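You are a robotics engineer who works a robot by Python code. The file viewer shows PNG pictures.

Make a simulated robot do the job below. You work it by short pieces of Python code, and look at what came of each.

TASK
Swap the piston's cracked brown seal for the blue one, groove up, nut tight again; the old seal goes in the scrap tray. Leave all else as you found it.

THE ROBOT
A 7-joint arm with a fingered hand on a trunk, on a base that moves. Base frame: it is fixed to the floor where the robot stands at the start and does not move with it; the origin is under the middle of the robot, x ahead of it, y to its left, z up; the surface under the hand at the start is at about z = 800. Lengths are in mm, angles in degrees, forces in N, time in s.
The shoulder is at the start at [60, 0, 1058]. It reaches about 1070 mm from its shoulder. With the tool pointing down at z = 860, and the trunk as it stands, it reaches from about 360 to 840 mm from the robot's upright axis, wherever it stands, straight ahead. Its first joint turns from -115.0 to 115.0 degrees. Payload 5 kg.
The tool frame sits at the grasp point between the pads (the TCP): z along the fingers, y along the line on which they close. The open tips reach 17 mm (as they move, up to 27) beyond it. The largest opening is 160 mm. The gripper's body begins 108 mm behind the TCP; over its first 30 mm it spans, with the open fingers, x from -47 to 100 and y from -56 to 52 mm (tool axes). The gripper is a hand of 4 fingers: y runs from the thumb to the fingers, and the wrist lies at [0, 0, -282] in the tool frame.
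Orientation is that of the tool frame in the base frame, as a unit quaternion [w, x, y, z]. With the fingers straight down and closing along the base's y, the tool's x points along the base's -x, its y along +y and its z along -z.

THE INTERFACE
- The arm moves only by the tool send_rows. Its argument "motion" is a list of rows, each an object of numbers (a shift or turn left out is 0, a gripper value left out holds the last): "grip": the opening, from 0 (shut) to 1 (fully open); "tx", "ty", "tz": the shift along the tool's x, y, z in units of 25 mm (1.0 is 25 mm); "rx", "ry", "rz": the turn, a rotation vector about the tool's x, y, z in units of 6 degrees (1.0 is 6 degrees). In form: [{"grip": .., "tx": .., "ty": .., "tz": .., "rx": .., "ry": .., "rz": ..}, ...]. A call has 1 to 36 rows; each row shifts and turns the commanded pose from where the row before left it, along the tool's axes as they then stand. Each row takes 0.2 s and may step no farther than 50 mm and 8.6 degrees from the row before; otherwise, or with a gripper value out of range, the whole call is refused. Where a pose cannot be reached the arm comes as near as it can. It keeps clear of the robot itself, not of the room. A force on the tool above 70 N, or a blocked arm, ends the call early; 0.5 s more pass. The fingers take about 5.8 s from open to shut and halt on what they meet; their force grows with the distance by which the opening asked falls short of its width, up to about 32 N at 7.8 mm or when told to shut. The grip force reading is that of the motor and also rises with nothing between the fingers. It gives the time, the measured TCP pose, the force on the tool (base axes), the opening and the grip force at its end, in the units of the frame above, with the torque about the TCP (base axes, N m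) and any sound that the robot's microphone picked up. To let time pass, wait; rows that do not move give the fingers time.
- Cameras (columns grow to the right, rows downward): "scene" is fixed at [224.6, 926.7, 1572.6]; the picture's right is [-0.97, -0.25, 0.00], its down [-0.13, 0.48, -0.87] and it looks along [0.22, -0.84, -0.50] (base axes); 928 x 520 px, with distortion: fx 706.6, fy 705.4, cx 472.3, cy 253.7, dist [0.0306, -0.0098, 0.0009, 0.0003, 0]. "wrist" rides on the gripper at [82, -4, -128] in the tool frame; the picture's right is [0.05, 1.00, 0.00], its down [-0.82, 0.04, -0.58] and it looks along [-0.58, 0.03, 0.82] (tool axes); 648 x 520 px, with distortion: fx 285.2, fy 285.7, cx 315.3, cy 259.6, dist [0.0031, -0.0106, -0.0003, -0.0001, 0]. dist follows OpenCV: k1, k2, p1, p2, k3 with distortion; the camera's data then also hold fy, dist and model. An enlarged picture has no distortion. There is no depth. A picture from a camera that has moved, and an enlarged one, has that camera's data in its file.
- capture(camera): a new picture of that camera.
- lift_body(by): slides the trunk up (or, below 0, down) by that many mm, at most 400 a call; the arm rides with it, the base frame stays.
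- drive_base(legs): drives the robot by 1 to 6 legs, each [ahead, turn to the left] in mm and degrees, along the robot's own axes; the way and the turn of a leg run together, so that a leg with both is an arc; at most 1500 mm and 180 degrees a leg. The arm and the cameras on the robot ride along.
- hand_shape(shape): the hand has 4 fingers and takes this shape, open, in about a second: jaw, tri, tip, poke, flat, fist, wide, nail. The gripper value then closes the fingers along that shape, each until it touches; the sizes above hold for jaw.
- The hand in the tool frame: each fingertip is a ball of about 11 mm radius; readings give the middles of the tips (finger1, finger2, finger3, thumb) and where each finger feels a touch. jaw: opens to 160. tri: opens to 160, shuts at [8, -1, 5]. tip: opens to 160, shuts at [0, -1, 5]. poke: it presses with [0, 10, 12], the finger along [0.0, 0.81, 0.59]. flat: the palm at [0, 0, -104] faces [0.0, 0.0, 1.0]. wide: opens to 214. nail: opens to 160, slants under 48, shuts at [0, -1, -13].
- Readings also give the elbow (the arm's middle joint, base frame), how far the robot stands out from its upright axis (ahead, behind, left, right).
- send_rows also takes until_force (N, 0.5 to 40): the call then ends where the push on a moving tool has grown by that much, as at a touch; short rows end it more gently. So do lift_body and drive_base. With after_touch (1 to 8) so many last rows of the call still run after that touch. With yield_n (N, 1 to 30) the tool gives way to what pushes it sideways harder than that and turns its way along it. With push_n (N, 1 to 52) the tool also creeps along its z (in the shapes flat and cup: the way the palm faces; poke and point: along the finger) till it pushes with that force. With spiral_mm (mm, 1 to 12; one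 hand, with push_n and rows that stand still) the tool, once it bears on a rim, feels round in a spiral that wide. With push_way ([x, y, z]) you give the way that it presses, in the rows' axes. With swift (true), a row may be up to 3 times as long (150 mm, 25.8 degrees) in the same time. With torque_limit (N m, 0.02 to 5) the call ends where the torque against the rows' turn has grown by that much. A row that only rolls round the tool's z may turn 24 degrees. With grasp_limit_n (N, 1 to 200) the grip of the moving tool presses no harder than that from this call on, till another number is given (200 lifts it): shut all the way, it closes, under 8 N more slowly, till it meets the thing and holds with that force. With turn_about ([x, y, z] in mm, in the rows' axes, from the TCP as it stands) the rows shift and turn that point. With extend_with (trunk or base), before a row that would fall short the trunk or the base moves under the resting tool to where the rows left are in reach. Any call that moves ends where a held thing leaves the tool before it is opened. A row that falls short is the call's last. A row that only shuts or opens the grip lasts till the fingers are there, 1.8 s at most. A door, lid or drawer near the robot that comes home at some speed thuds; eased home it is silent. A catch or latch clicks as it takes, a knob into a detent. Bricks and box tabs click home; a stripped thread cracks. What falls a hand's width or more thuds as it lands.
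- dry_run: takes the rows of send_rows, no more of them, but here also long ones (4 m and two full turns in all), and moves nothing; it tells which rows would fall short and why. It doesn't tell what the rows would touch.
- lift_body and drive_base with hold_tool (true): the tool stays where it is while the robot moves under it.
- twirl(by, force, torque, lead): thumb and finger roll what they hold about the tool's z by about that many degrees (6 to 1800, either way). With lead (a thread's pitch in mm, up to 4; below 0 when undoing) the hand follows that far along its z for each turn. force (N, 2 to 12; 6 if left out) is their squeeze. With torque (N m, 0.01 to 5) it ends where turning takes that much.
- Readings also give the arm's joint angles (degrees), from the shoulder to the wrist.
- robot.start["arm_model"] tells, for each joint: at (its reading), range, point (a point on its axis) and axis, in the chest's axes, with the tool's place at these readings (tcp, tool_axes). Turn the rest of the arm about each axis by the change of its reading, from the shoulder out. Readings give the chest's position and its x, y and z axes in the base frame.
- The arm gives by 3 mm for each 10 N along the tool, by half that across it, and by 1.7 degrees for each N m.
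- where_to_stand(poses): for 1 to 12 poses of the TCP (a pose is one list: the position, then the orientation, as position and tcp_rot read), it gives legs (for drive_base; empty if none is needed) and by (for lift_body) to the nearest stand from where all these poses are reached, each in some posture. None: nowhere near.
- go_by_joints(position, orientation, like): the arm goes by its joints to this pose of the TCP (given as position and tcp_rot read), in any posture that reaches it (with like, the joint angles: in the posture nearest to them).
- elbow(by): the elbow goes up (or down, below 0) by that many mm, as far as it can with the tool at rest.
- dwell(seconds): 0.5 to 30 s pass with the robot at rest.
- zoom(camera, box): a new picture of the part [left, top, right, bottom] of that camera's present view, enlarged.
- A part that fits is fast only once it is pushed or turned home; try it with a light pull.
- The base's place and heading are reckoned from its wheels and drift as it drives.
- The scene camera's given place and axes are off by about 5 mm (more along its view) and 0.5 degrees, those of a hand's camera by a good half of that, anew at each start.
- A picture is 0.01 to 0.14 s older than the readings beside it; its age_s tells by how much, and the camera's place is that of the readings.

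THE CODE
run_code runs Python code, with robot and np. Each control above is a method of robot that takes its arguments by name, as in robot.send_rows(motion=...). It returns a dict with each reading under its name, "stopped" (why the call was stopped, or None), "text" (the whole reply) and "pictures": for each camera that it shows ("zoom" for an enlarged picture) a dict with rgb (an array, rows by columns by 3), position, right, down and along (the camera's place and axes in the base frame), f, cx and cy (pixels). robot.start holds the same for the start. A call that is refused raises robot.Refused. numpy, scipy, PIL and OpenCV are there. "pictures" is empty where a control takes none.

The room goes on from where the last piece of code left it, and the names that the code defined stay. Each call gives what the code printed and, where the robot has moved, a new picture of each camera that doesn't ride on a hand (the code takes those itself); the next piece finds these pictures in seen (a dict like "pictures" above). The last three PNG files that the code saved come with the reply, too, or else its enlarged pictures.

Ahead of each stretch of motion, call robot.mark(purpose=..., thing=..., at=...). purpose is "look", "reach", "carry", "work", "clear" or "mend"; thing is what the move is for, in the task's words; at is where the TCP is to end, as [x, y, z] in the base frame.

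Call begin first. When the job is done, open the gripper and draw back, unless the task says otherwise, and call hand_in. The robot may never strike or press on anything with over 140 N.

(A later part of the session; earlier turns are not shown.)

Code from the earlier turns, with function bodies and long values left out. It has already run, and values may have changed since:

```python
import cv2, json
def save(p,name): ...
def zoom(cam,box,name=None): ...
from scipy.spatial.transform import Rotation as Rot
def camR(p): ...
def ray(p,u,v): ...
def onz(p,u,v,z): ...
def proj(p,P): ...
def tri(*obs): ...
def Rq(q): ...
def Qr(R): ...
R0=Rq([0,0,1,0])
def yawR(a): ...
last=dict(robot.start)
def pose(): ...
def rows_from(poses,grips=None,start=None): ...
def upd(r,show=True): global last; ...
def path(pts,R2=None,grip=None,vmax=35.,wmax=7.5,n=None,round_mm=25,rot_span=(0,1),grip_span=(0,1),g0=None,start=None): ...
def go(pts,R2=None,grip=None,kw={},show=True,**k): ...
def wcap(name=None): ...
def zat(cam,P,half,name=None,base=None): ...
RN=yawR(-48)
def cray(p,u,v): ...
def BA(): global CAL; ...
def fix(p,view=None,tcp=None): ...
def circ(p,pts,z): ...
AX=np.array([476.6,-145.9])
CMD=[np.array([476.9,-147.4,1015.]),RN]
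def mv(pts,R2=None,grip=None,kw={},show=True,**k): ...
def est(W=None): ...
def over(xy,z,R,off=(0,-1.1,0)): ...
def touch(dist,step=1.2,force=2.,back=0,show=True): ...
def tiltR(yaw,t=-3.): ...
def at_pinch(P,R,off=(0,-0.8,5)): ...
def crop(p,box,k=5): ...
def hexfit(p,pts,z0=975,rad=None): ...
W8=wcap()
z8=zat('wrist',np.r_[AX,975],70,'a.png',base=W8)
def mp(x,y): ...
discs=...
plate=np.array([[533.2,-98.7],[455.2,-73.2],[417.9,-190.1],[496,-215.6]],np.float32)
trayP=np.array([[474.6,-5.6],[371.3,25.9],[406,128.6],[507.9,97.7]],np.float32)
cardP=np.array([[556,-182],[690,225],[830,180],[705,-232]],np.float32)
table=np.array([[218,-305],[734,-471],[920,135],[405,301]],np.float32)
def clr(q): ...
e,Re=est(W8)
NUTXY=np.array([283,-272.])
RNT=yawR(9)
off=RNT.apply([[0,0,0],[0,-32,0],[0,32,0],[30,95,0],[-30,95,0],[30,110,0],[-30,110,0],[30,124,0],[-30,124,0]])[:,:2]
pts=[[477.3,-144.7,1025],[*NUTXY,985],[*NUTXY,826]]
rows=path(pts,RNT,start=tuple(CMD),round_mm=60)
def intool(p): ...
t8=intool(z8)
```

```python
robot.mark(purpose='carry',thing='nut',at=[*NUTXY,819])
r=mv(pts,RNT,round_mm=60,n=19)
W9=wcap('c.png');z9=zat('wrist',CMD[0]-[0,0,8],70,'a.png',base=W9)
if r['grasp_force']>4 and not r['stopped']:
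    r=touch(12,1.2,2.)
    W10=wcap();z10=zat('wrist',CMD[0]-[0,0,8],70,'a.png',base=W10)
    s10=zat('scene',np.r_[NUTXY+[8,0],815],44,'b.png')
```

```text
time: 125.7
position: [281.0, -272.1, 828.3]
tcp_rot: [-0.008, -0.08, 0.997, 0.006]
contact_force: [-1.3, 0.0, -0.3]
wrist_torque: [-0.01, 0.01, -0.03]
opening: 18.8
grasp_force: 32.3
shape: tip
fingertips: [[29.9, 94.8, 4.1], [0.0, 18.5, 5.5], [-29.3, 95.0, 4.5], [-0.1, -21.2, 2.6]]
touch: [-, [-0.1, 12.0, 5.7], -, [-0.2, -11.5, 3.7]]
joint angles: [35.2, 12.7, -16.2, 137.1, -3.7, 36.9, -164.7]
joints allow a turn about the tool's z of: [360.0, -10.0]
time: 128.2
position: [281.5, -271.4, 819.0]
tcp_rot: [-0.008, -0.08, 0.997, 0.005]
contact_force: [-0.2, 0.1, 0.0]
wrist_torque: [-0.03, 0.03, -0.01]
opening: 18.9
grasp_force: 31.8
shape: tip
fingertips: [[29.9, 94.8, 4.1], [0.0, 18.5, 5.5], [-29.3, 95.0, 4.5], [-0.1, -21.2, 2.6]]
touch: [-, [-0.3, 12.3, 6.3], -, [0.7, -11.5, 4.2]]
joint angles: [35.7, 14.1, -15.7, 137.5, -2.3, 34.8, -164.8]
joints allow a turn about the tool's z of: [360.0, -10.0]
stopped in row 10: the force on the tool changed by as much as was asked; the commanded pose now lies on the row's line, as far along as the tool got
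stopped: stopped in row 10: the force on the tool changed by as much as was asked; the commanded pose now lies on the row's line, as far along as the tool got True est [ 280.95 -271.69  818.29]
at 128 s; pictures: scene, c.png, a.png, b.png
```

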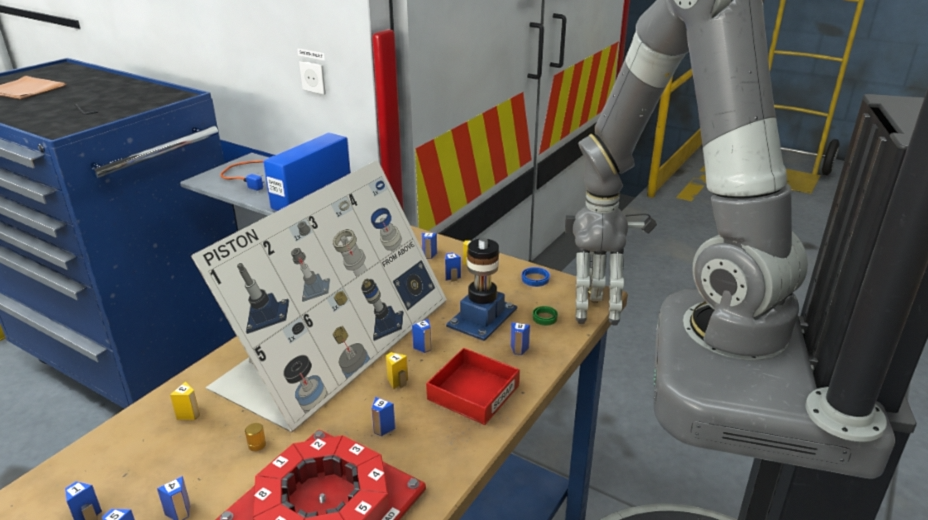

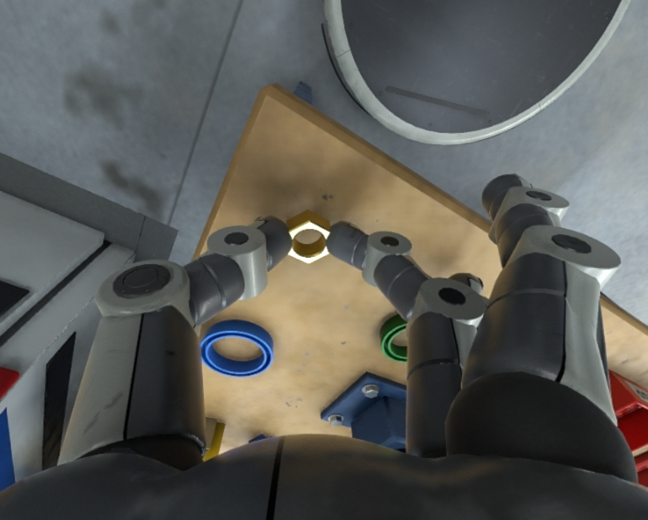

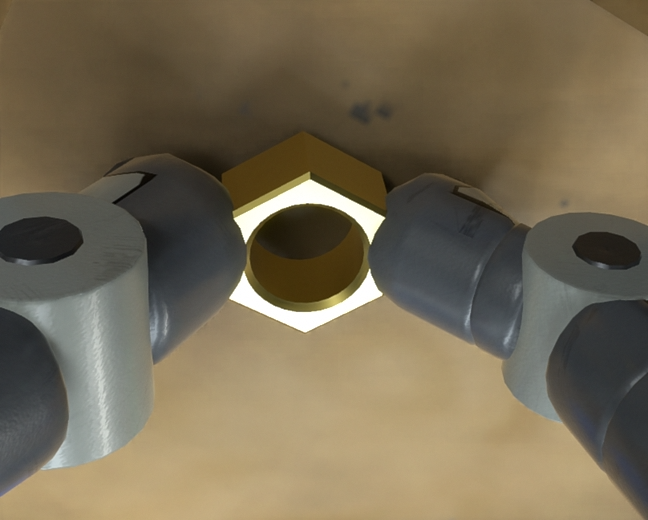

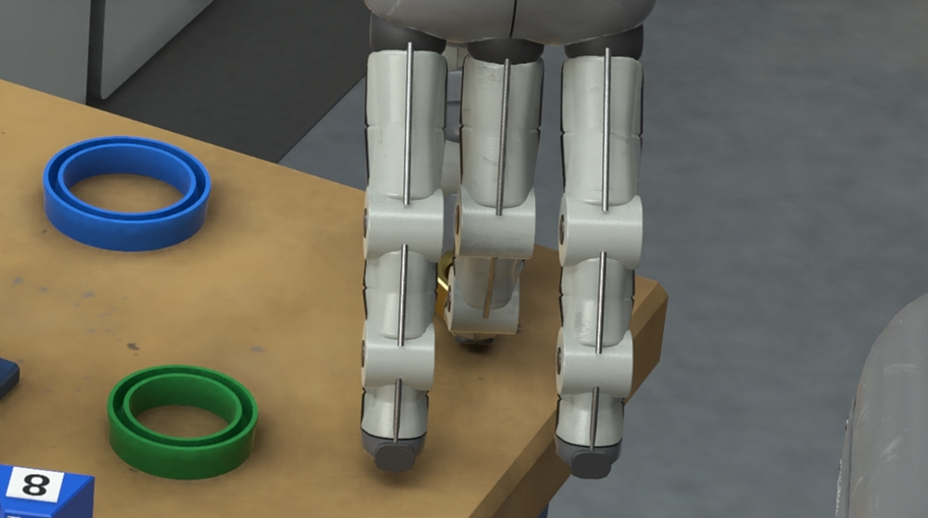

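```python
robot.mark(purpose='clear',thing='nut',at=[*NUTXY,900])
upd(robot.send_rows(motion=[dict(grip=33/160)]),False)
W11=wcap();z11=zat('wrist',CMD[0]-[0,0,8],70,'a.png',base=W11)
CMD[0],CMD[1]=est(W11);print(CMD[0],(CMD[1]*R0.inv()).as_euler('zyx',degrees=True),last['opening'],last['contact_force'])
zl=zoom('scene',[330,340,540,520],'b.png');FZL=fix(zl,'s')
zr=zat('scene',[484,-146,965],44,'c.png')
```

```text
[ 280.99 -271.53  818.83] [9.13 0.91 0.39] 37.1 [-0.3, 0.9, 1.1]
at 130 s; pictures: scene, a.png, b.png, c.png
```

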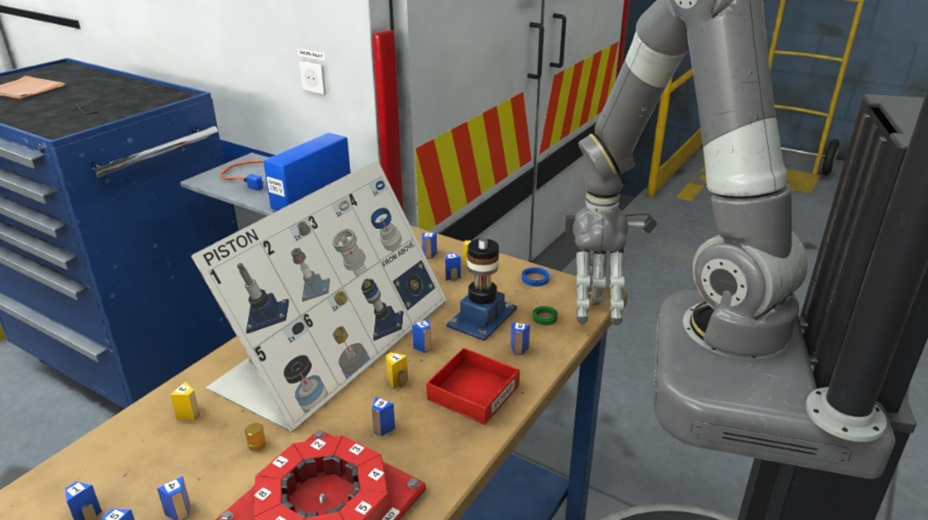

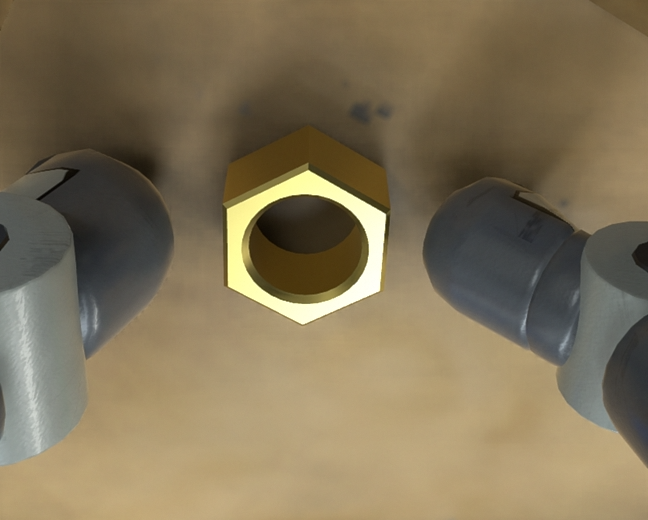

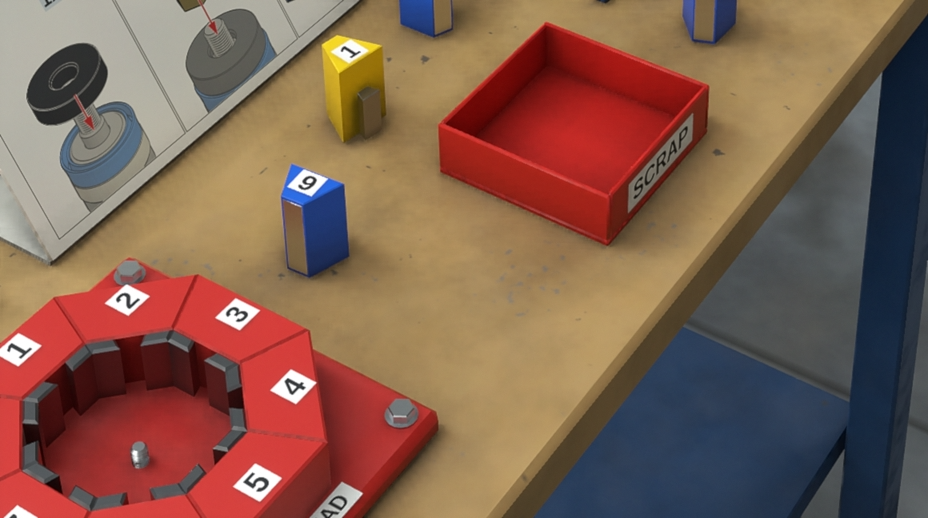

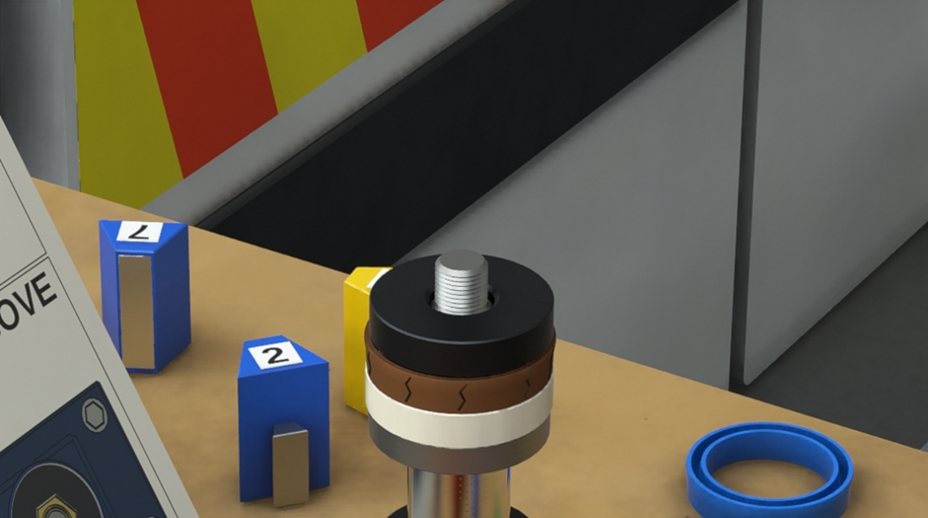

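```python
print([onz(FZL,*q) for q in [(460,290,800),(437,412,810),(132,258,810),(308,182,853),(607,242,800),(441,172,800),(570,420,800)]])
f11=fix(z11,tcp=est(W11));NUTPOSE=est(W11);print(circ(f11,[(242,249),(369,249),(306,195),(305,304)],813.5))
mv([CMD[0]+[0,0,55]],n=4,show=False)
robot.mark(purpose='reach',thing='black washer on the piston',at=[*AX,957])
upd(robot.hand_shape(shape='jaw'))
r=mv([[300,-260,1040],[*over(AX,1040,RN)],[*over(AX,992,RN)]],RN,grip=76,round_mm=70,n=18)
W12=wcap('c.png');z12=zat('wrist',np.r_[AX,965],95,'a.png',base=W12)
s12=zat('scene',[484,-146,965],44,'b.png');e=est(W12);print(e[0],CMD[0],(e[1]*R0.inv()).as_euler('zyx',degrees=True))
```

```text
[array([471.26, 182.83, 800.  ]), array([455.09, 272.04, 810.  ]), array([640.59, 213.77, 810.  ]), array([552.85, 180.21, 853.  ]), array([405.55, 129.19, 800.  ]), array([508.15,  98.94, 800.  ]), array([394.39, 252.  , 800.  ])]
(array([ 283.18, -272.03,    9.46]), 0.02)
time: 131.8
position: [281.3, -270.9, 874.8]
tcp_rot: [-0.006, -0.082, 0.997, 0.003]
contact_force: [0.4, 1.2, 0.1]
wrist_torque: [0.01, -0.01, -0.01]
opening: 159.0
grasp_force: 0.0
shape: jaw
fingertips: [[30.4, 91.3, 6.5], [-0.2, 87.0, 6.8], [-31.3, 92.4, 5.8], [0.4, -87.8, 5.4]]
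joint angles: [34.3, 6.0, -16.9, 135.9, -9.7, 45.5, -163.9]
time: 135.9
position: [476.8, -144.2, 992.5]
tcp_rot: [0.001, 0.409, 0.912, 0.0]
contact_force: [0.4, 0.5, 0.2]
wrist_torque: [0.02, -0.02, -0.01]
opening: 75.3
grasp_force: 0.1
shape: jaw
fingertips: [[31.0, 47.5, 7.2], [-0.5, 47.8, 5.5], [-30.1, 47.5, 6.2], [0.0, -49.9, 3.9]]
joint angles: [19.5, 6.2, 0.5, 114.2, -19.3, 70.0, -80.1]
joints allow a turn about the tool's z of: [250.0, -90.0]
[ 476.66 -144.46  992.3 ] [ 477.42 -145.16  992.  ] [-48.28  -0.07  -0.03]
at 136 s; pictures: scene, c.png, a.png, b.png
```

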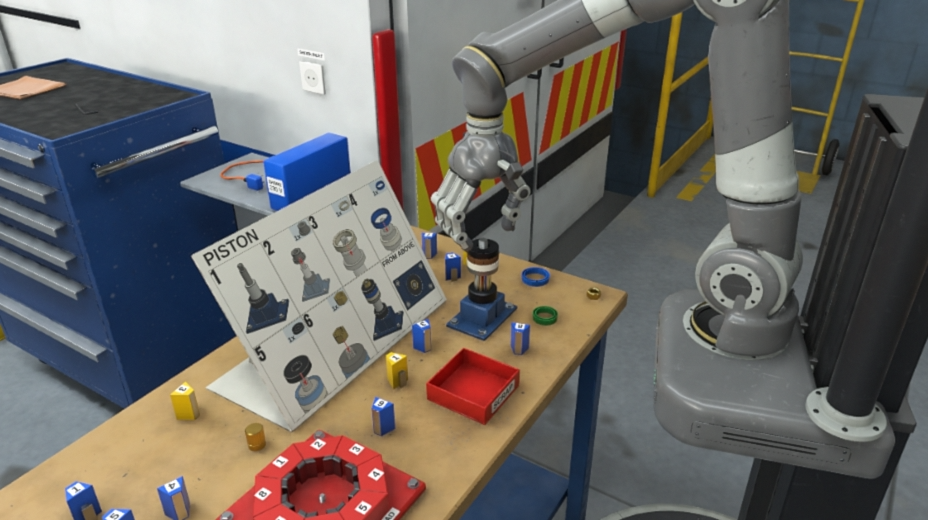

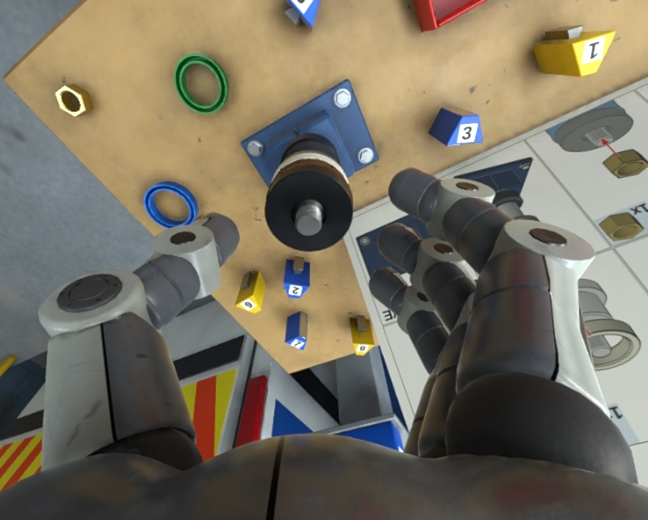

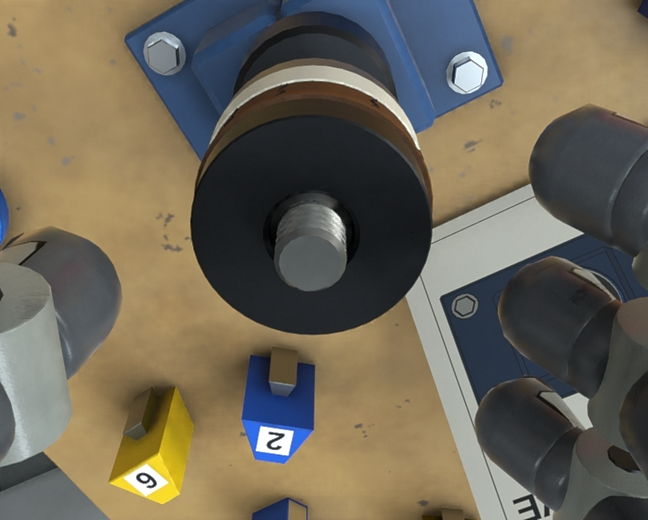

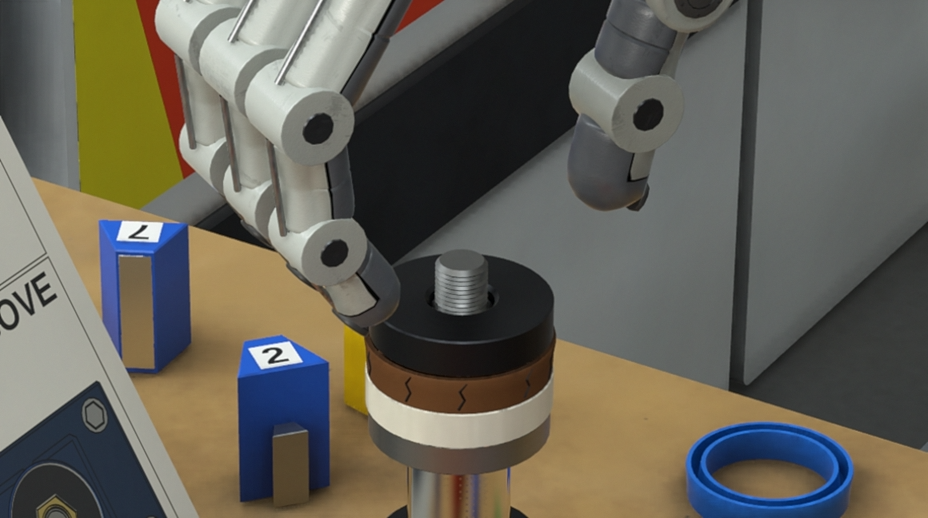

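```python
CMD[0]=np.array([476.9,-144.7,992.3])
mv([over(AX,961.3,RN)],grip=66,n=4,show=False)
r=upd(robot.send_rows(motion=[dict(grip=0.)],grasp_limit_n=15))
W13=wcap('c.png');z13=zat('wrist',np.r_[AX,956],95,'a.png',base=W13)
s13=zat('scene',[484,-146,965],44,'b.png');e=est(W13);print(e[0],CMD[0],(e[1]*R0.inv()).as_euler('zyx',degrees=True))
```

```text
time: 139.6
position: [476.1, -144.4, 961.9]
tcp_rot: [0.001, 0.407, 0.913, -0.001]
contact_force: [0.4, 0.0, -0.5]
mean force: [0.03, 0.15, 0.1]
wrist_torque: [0.0, 0.03, 0.02]
opening: 41.3
grasp_force: 14.6
shape: jaw
fingertips: [[30.4, 19.5, 5.8], [0.0, 36.3, 6.7], [-29.7, 20.0, 5.6], [-0.3, -38.4, 3.9]]
touch: [[24.4, 13.7, 5.7], [-0.8, 27.1, 5.7], [-23.9, 14.2, 6.3], [-0.4, -29.4, 4.2]]
joint angles: [19.5, 8.4, 0.4, 116.5, -17.6, 64.5, -78.4]
joints allow a turn about the tool's z of: [250.0, -90.0]
[ 476.31 -145.71  961.05] [ 477.42 -145.16  961.3 ] [-48.14  -0.06  -0.05]
at 140 s; pictures: scene, c.png, a.png, b.png
```

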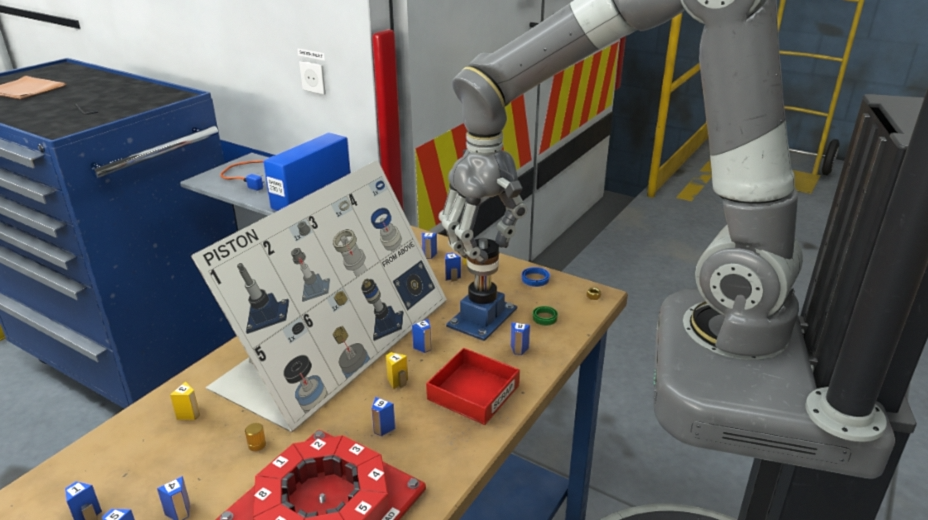

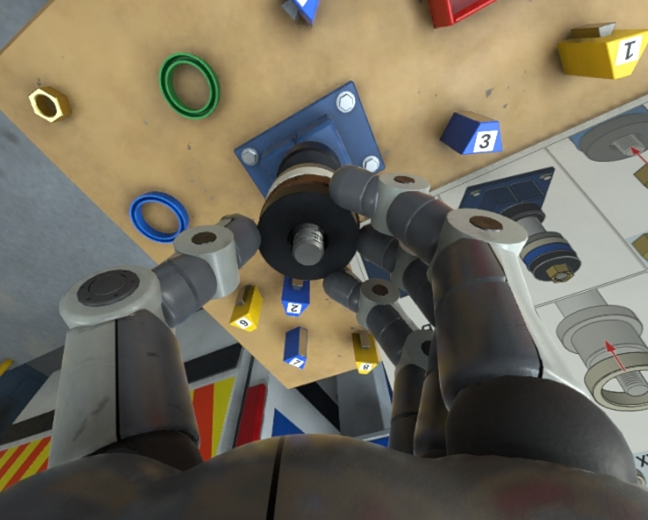

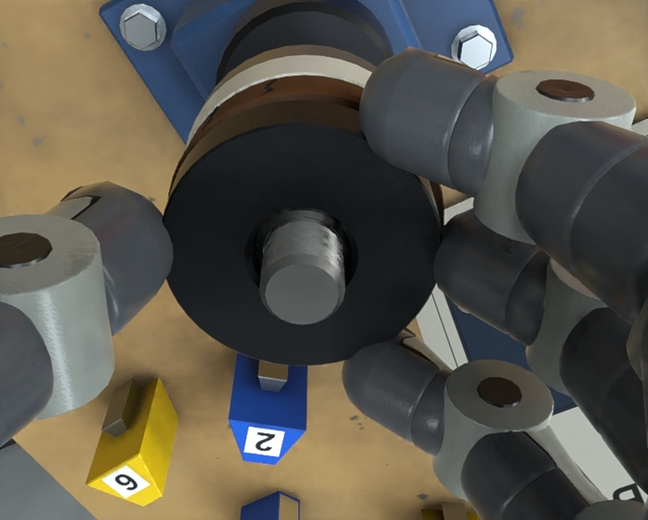

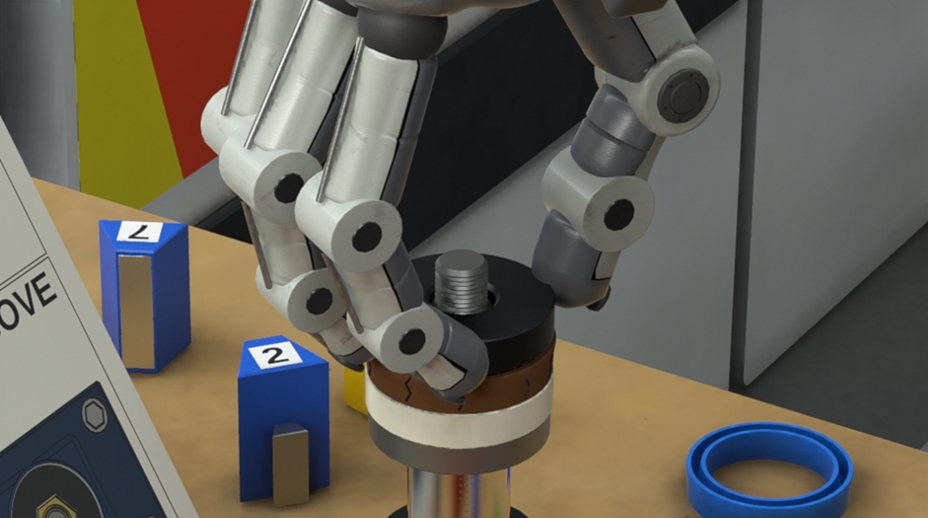

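```python
WXY=np.array([452,189.])
robot.mark(purpose='carry',thing='black washer',at=[*WXY,819])
r=mv([CMD[0]+[0,0,42]],n=7)
W14=wcap('c.png');z14=zat('wrist',np.r_[AX,975],95,'a.png',base=W14)
s14=zat('scene',[484,-146,965],44,'b.png')
```

```text
time: 141.3
position: [476.1, -145.5, 1002.3]
tcp_rot: [0.001, 0.407, 0.913, 0.0]
contact_force: [0.2, 0.5, -1.5]
wrist_torque: [0.0, -0.02, 0.02]
opening: 41.1
grasp_force: 14.7
shape: jaw
fingertips: [[30.4, 19.5, 5.8], [0.0, 36.3, 6.7], [-29.7, 19.3, 5.4], [-0.3, -38.4, 3.9]]
touch: [[23.6, 14.5, 6.3], [-1.7, 27.0, 6.2], [-23.1, 13.9, 5.5], [-0.4, -28.0, 3.6]]
joint angles: [19.5, 5.6, 0.3, 113.3, -19.9, 71.8, -80.9]
joints allow a turn about the tool's z of: [250.0, -90.0]
at 141 s; pictures: scene, c.png, a.png, b.png
```

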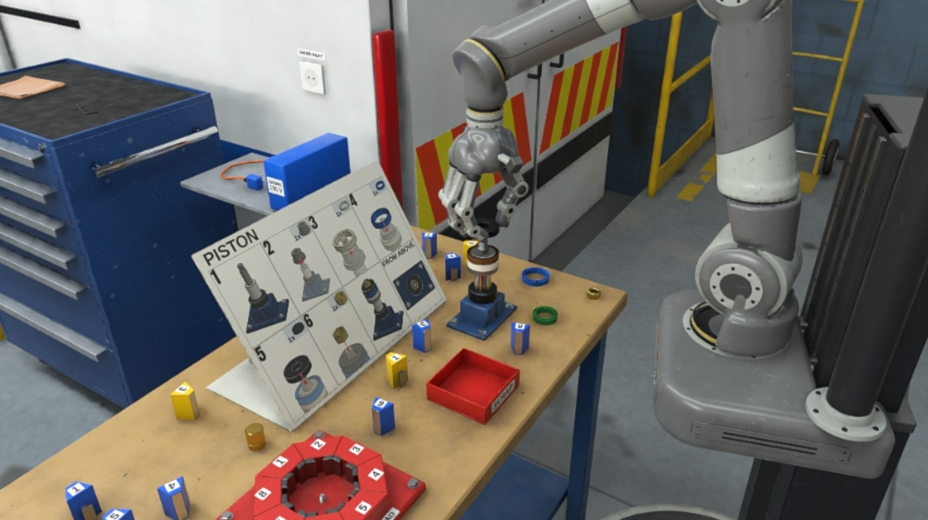

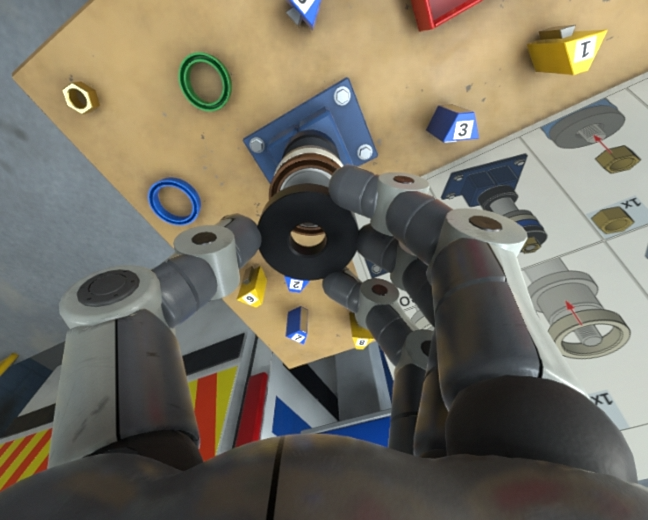

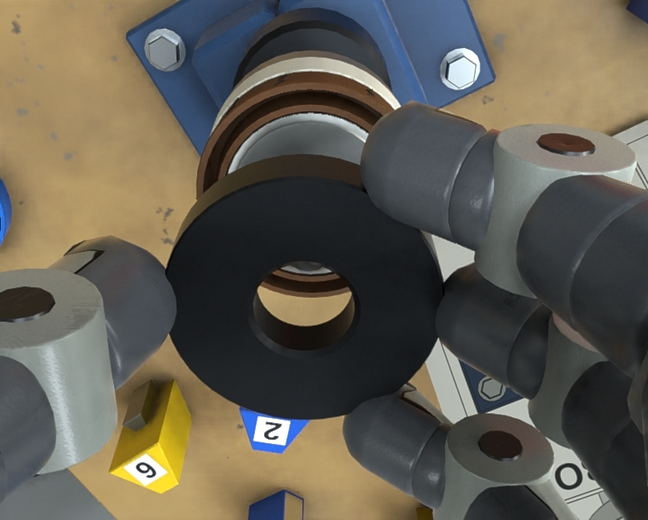

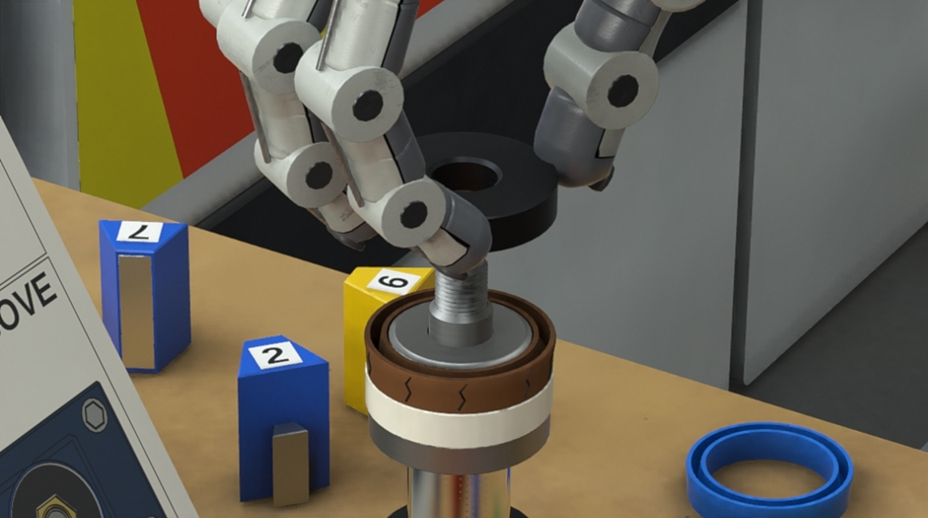

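```python
r=mv([[465,0,1005],over(WXY,940,RN),over(WXY,826,RN)],round_mm=60,n=18)
if r['grasp_force']>4 and not r['stopped']:
    r=touch(12,1.3,2.)
W15=wcap('c.png');z15=zat('wrist',CMD[0]-[0,0,8],95,'a.png',base=W15)
s15=zat('scene',np.r_[WXY+[6,0],820],55,'b.png')
```

```text
time: 145.3
position: [452.7, 190.3, 823.9]
tcp_rot: [0.001, 0.407, 0.913, -0.001]
contact_force: [-0.1, 0.6, -2.6]
wrist_torque: [0.02, 0.0, 0.0]
opening: 40.0
grasp_force: 15.1
shape: jaw
fingertips: [[30.3, 19.2, 7.0], [0.0, 36.3, 6.7], [-29.7, 19.3, 5.4], [-0.3, -38.4, 3.9]]
touch: [[24.1, 14.6, 7.2], [-0.7, 26.8, 6.8], [-24.3, 14.3, 5.8], [0.2, -29.0, 5.2]]
joint angles: [-10.0, 22.0, 17.8, 123.7, -22.1, 41.5, -16.8]
joints allow a turn about the tool's z of: [300.0, -180.0]
time: 147.1
position: [452.5, 190.1, 819.1]
tcp_rot: [0.001, 0.407, 0.913, 0.001]
contact_force: [0.7, 0.0, -0.4]
wrist_torque: [0.04, 0.02, 0.03]
opening: 39.9
grasp_force: 15.1
shape: jaw
fingertips: [[30.3, 19.2, 7.0], [0.0, 36.3, 6.7], [-29.7, 19.3, 5.4], [-0.3, -38.4, 3.9]]
touch: [[24.2, 14.0, 8.4], [-1.0, 27.8, 6.3], [-23.7, 14.0, 5.9], [0.2, -29.3, 5.1]]
joint angles: [-10.2, 22.8, 17.5, 123.7, -22.2, 40.5, -16.2]
joints allow a turn about the tool's z of: [300.0, -180.0]
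stopped in row 7: the force on the tool changed by as much as was asked; the commanded pose now lies on the row's line, as far along as the tool got
stopped: stopped in row 7: the force on the tool changed by as much as was asked; the commanded pose now lies on the row's line, as far along as the tool got True est [453.13 189.51 818.56]
at 147 s; pictures: scene, c.png, a.png, b.png
```

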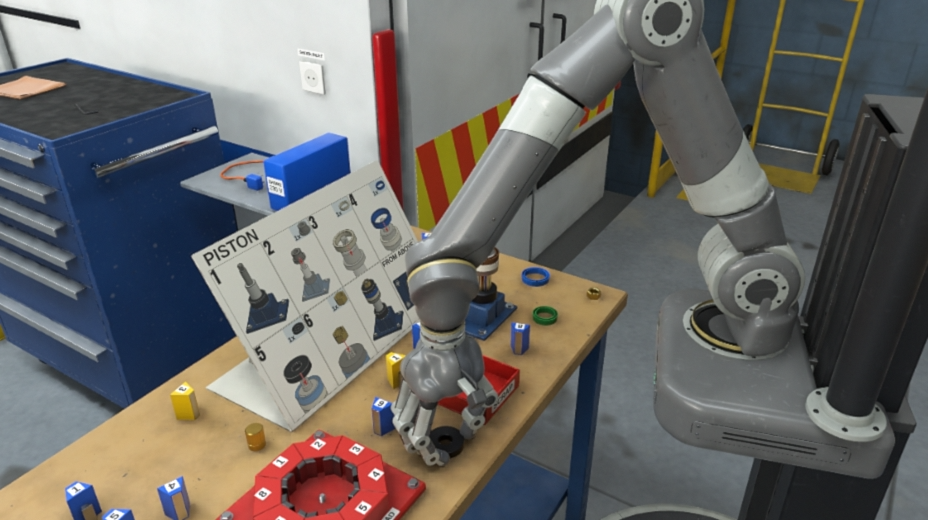

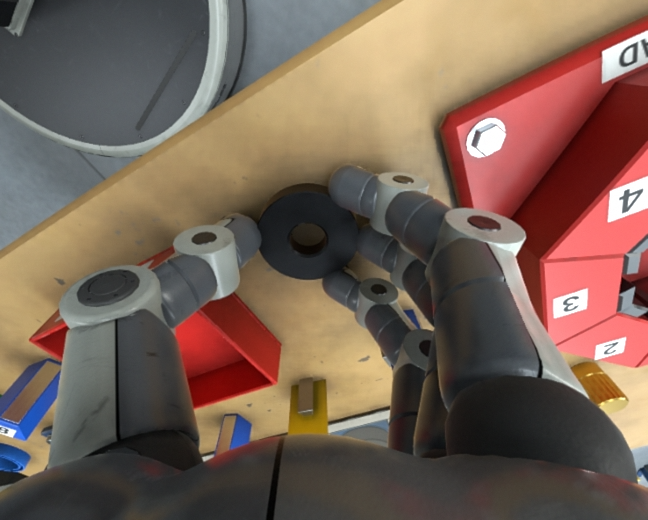

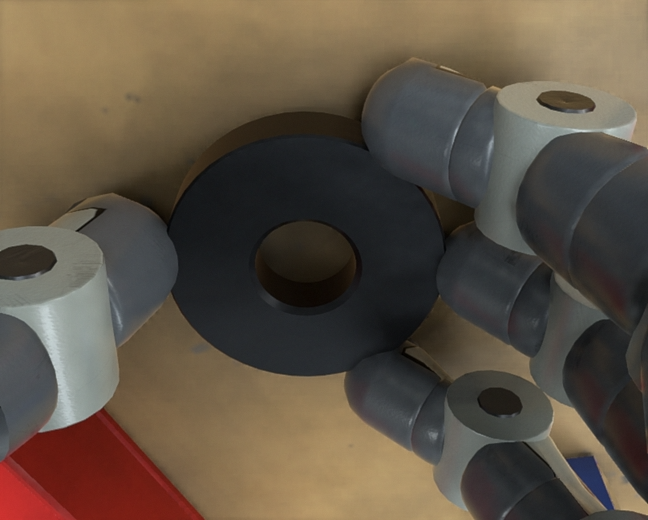

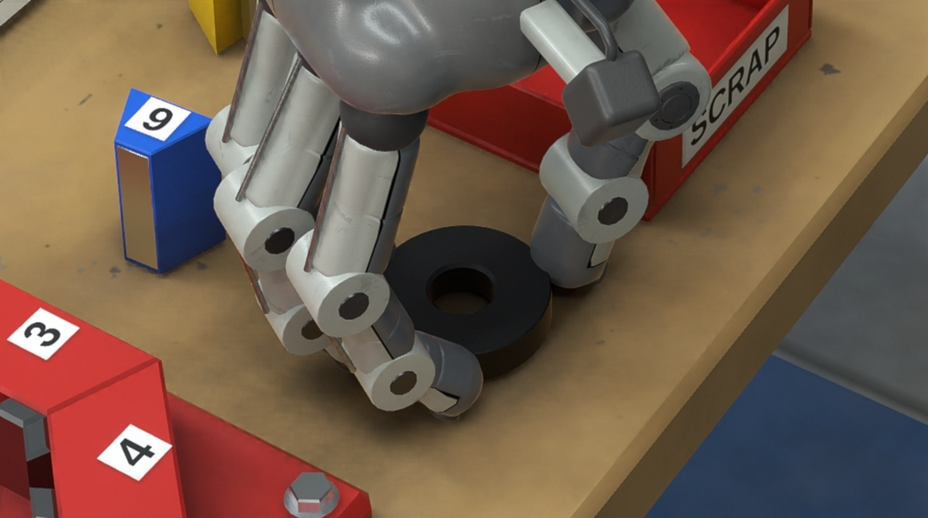

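```python
robot.mark(purpose='clear',thing='black washer',at=[*WXY,940])
r=upd(robot.send_rows(motion=[dict(grip=64/160)]))
W16=wcap();z16=zat('wrist',CMD[0]-[0,0,8],95,'c.png',base=W16);WASHPOSE=est(W16)
if r['opening']>59 and not r.get('touch'):
    robot.mark(purpose='reach',thing='cracked brown seal',at=[*AX,947.5])
    r=mv([over(WXY,950,RN),[465,0,1015],over(AX,1015,RN),over(AX,975,RN)],grip=70,grip_span=(0.35,1),round_mm=60,n=18)
    W17=wcap();z17=zat('wrist',np.r_[AX,952],80,'a.png',base=W17)
    s17=zat('scene',[484,-146,965],44,'b.png');e=est(W17);print(e[0],CMD[0],(e[1]*R0.inv()).as_euler('zyx',degrees=True))
```

```text
time: 148.6
position: [452.4, 190.1, 819.1]
tcp_rot: [0.001, 0.407, 0.913, 0.0]
contact_force: [-0.5, 0.7, 0.1]
mean force: [-0.02, -0.04, 0.24]
wrist_torque: [-0.01, -0.02, 0.03]
opening: 66.1
grasp_force: 0.0
shape: jaw
fingertips: [[30.2, 45.9, 5.7], [-0.2, 42.5, 6.5], [-29.9, 43.1, 6.2], [0.2, -46.1, 4.2]]
touch: [-, [1.6, 43.4, 19.3], -, -]
joint angles: [-10.3, 22.8, 17.5, 123.7, -22.3, 40.5, -16.1]
joints allow a turn about the tool's z of: [300.0, -180.0]
at 149 s; pictures: scene, c.png
```

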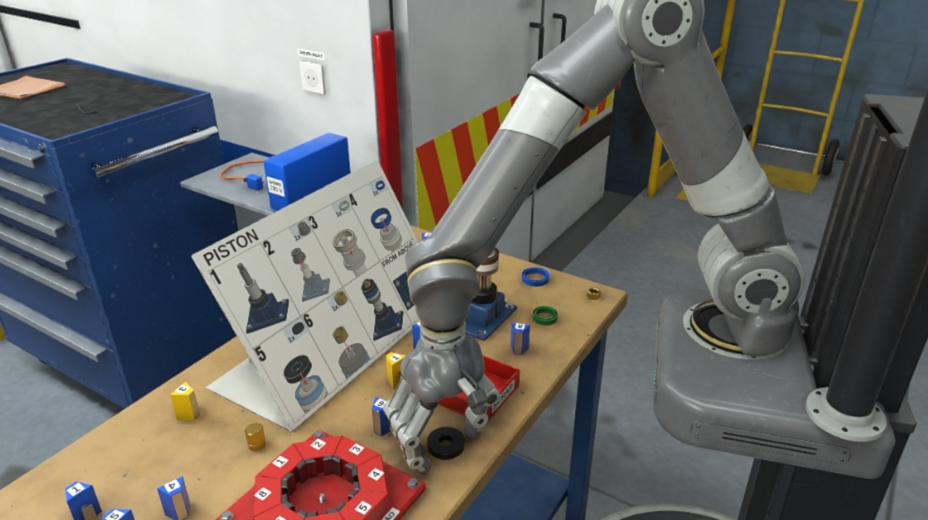

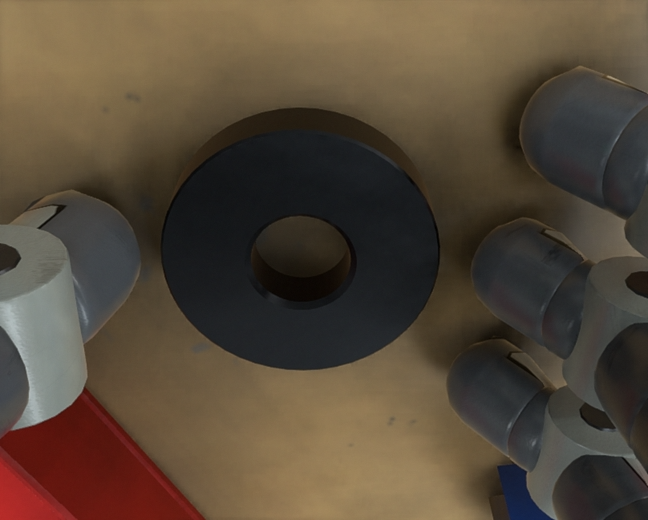

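```python
robot.mark(purpose='reach',thing='cracked brown seal',at=[*AX,947.5])
r=mv([over(WXY,950,RN),[465,0,1015],over(AX,1015,RN),over(AX,975,RN)],grip=70,grip_span=(0.35,1),round_mm=60,n=18)
W17=wcap();z17=zat('wrist',np.r_[AX,952],80,'a.png',base=W17)
s17=zat('scene',[484,-146,965],44,'b.png');e=est(W17);print(e[0],CMD[0],(e[1]*R0.inv()).as_euler('zyx',degrees=True))
```

```text
time: 152.7
position: [476.8, -145.1, 974.3]
tcp_rot: [0.001, 0.407, 0.913, -0.001]
contact_force: [0.0, 0.7, 0.2]
wrist_torque: [0.04, 0.02, 0.0]
opening: 69.7
grasp_force: 0.0
shape: jaw
fingertips: [[30.0, 45.0, 6.0], [-0.2, 44.5, 5.6], [-30.4, 45.8, 6.2], [0.0, -48.2, 3.8]]
joint angles: [17.8, 7.5, -1.6, 115.3, -18.1, 67.0, -79.7]
joints allow a turn about the tool's z of: [250.0, -90.0]
[ 476.86 -145.97  974.31] [ 477.42 -145.16  975.  ] [-48.12  -0.04  -0.07]
at 153 s; pictures: scene, a.png, b.png
```

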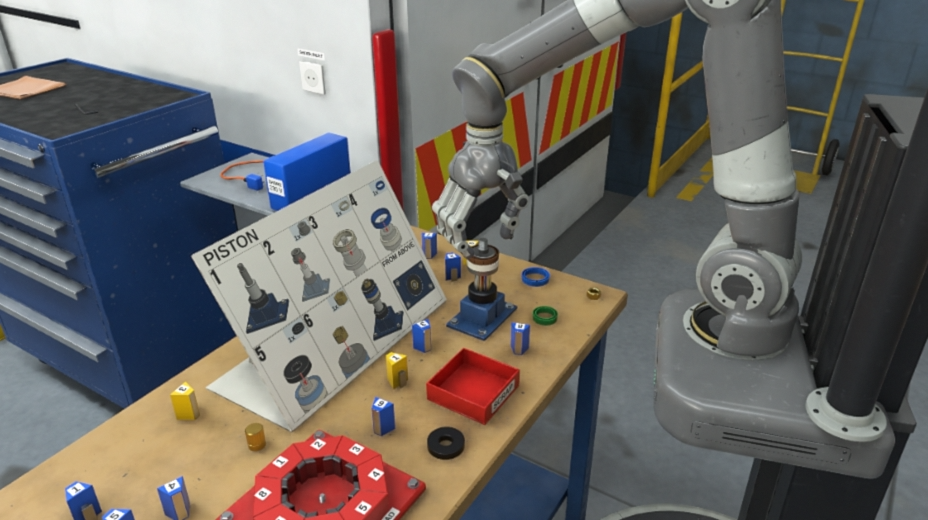

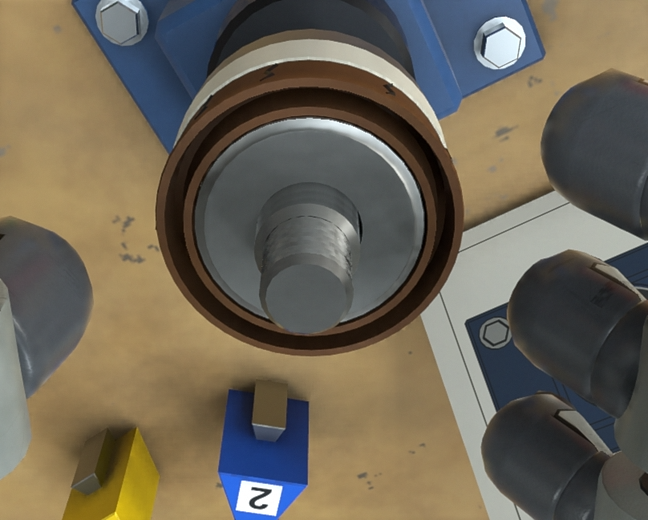

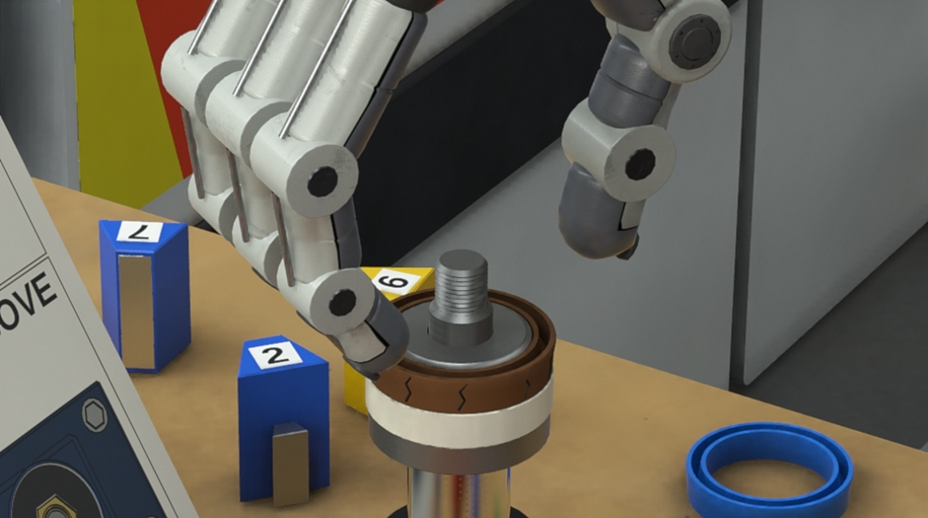

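```python
mv([over(AX,947.8,RN)],grip=66,n=4,show=False)
r=upd(robot.send_rows(motion=[dict(grip=0.)],grasp_limit_n=20))
W18=wcap();z18=zat('wrist',np.r_[AX,945],80,'c.png',base=W18);SEALPOSE=est(W18);print(SEALPOSE[0])
robot.mark(purpose='work',thing='cracked brown seal',at=[*AX,965])
r=mv([CMD[0]+[0,0,16]],n=6,kw=dict(until_force=25))
W19=wcap();z19=zat('wrist',np.r_[AX,960],80,'a.png',base=W19)
s19=zat('scene',[484,-146,965],44,'b.png')
```

```text
time: 156.3
position: [477.5, -145.0, 949.1]
tcp_rot: [0.001, 0.407, 0.913, 0.0]
contact_force: [-0.1, 0.7, -0.2]
mean force: [0.19, 0.13, 0.28]
wrist_torque: [0.01, 0.03, -0.02]
opening: 42.2
grasp_force: 19.8
shape: jaw
fingertips: [[30.4, 21.7, 6.1], [0.3, 37.8, 5.9], [-30.2, 21.5, 5.8], [0.3, -38.3, 4.1]]
touch: [[23.3, 18.2, 5.9], [0.8, 28.7, 6.6], [-24.4, 15.9, 6.3], [-1.2, -27.9, 4.0]]
joint angles: [17.8, 9.5, -1.5, 117.2, -16.5, 62.3, -78.2]
joints allow a turn about the tool's z of: [260.0, -100.0]
[ 477.98 -145.98  948.13]
time: 157.8
position: [477.6, -144.7, 964.4]
tcp_rot: [0.001, 0.407, 0.913, 0.0]
contact_force: [0.3, 0.0, 0.3]
wrist_torque: [-0.04, -0.01, 0.03]
opening: 41.7
grasp_force: 20.2
shape: jaw
fingertips: [[30.4, 21.7, 6.1], [-0.4, 36.5, 7.4], [-30.2, 21.5, 5.8], [0.3, -38.3, 4.1]]
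touch: [[23.4, 17.9, 6.1], [0.5, 28.5, 6.0], [-23.6, 16.1, 6.2], [-1.5, -29.3, 3.6]]
joint angles: [17.8, 8.2, -1.5, 116.2, -17.4, 65.0, -79.0]
joints allow a turn about the tool's z of: [260.0, -90.0]
at 158 s; pictures: scene, c.png, a.png, b.png
```

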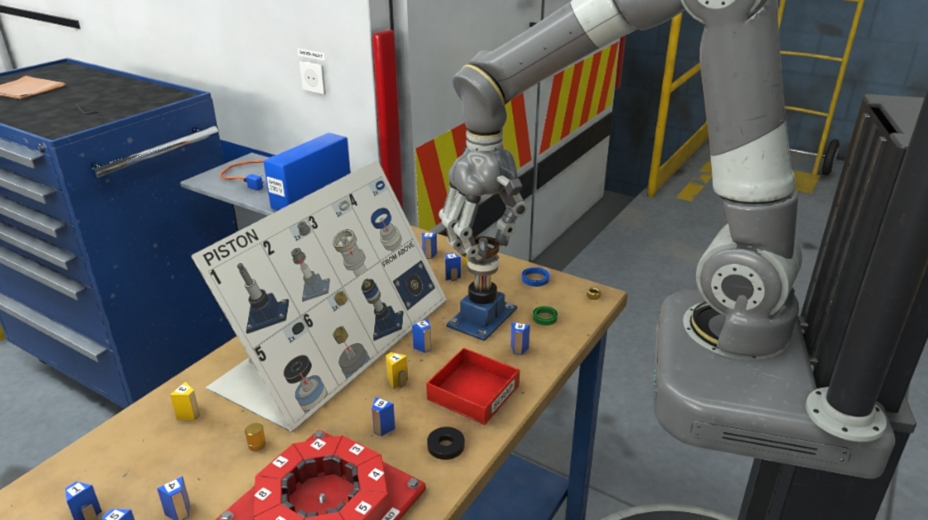

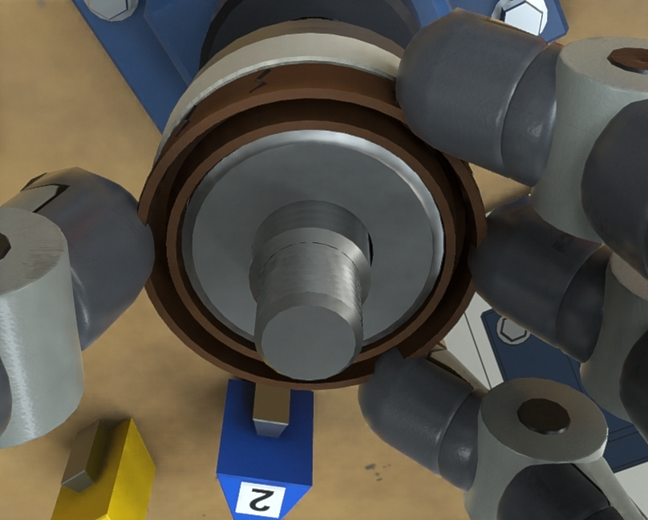

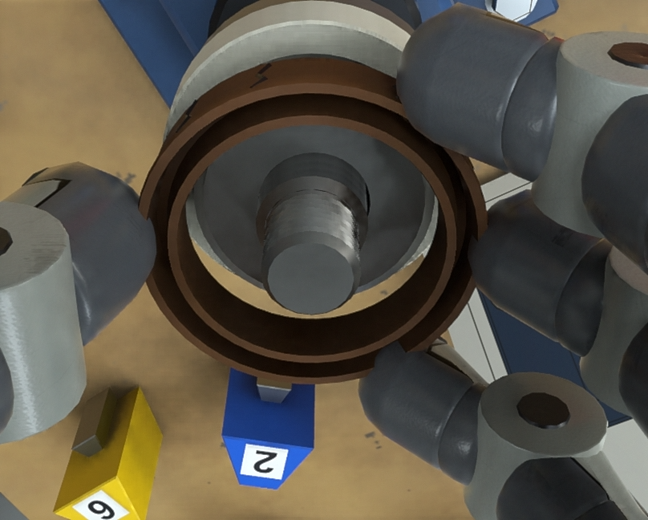

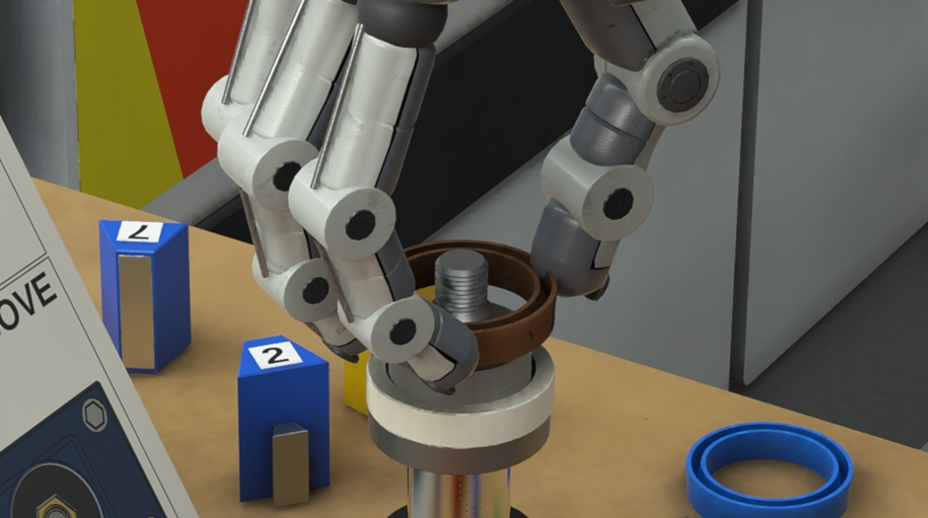

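```python
TXY=np.array([440,61.8]);RB=yawR(-18)
robot.mark(purpose='carry',thing='old seal to the scrap tray',at=[*TXY,846])
r=mv([CMD[0]+[0,0,48],[455,-20,1005],over(TXY,940,RB),over(TXY,858,RB)],RB,round_mm=50,n=16,rot_span=(0.12,0.85))
W20=wcap();z20=zat('wrist',np.r_[TXY,833],135,'a.png',base=W20)
s20=zat('scene',np.r_[TXY+[6,0],840],55,'b.png');e20=est(W20);print(e20[0],CMD[0])
```

```text
time: 161.5
position: [440.8, 62.2, 857.3]
tcp_rot: [0.004, 0.159, 0.987, 0.001]
contact_force: [0.2, 0.2, 0.0]
wrist_torque: [0.01, -0.03, -0.01]
opening: 41.7
grasp_force: 19.7
shape: jaw
fingertips: [[30.4, 21.7, 6.1], [-0.4, 36.5, 7.4], [-30.2, 21.5, 5.8], [0.3, -38.3, 4.1]]
touch: [[22.7, 18.3, 5.9], [1.7, 29.6, 5.7], [-24.2, 15.6, 6.1], [-0.9, -28.7, 4.3]]
joint angles: [1.8, 11.7, 12.0, 131.5, -15.2, 42.5, -69.5]
joints allow a turn about the tool's z of: [360.0, -140.0]
[441.46  62.12 856.69] [440.34  62.85 858.  ]
at 161 s; pictures: scene, a.png, b.png
```

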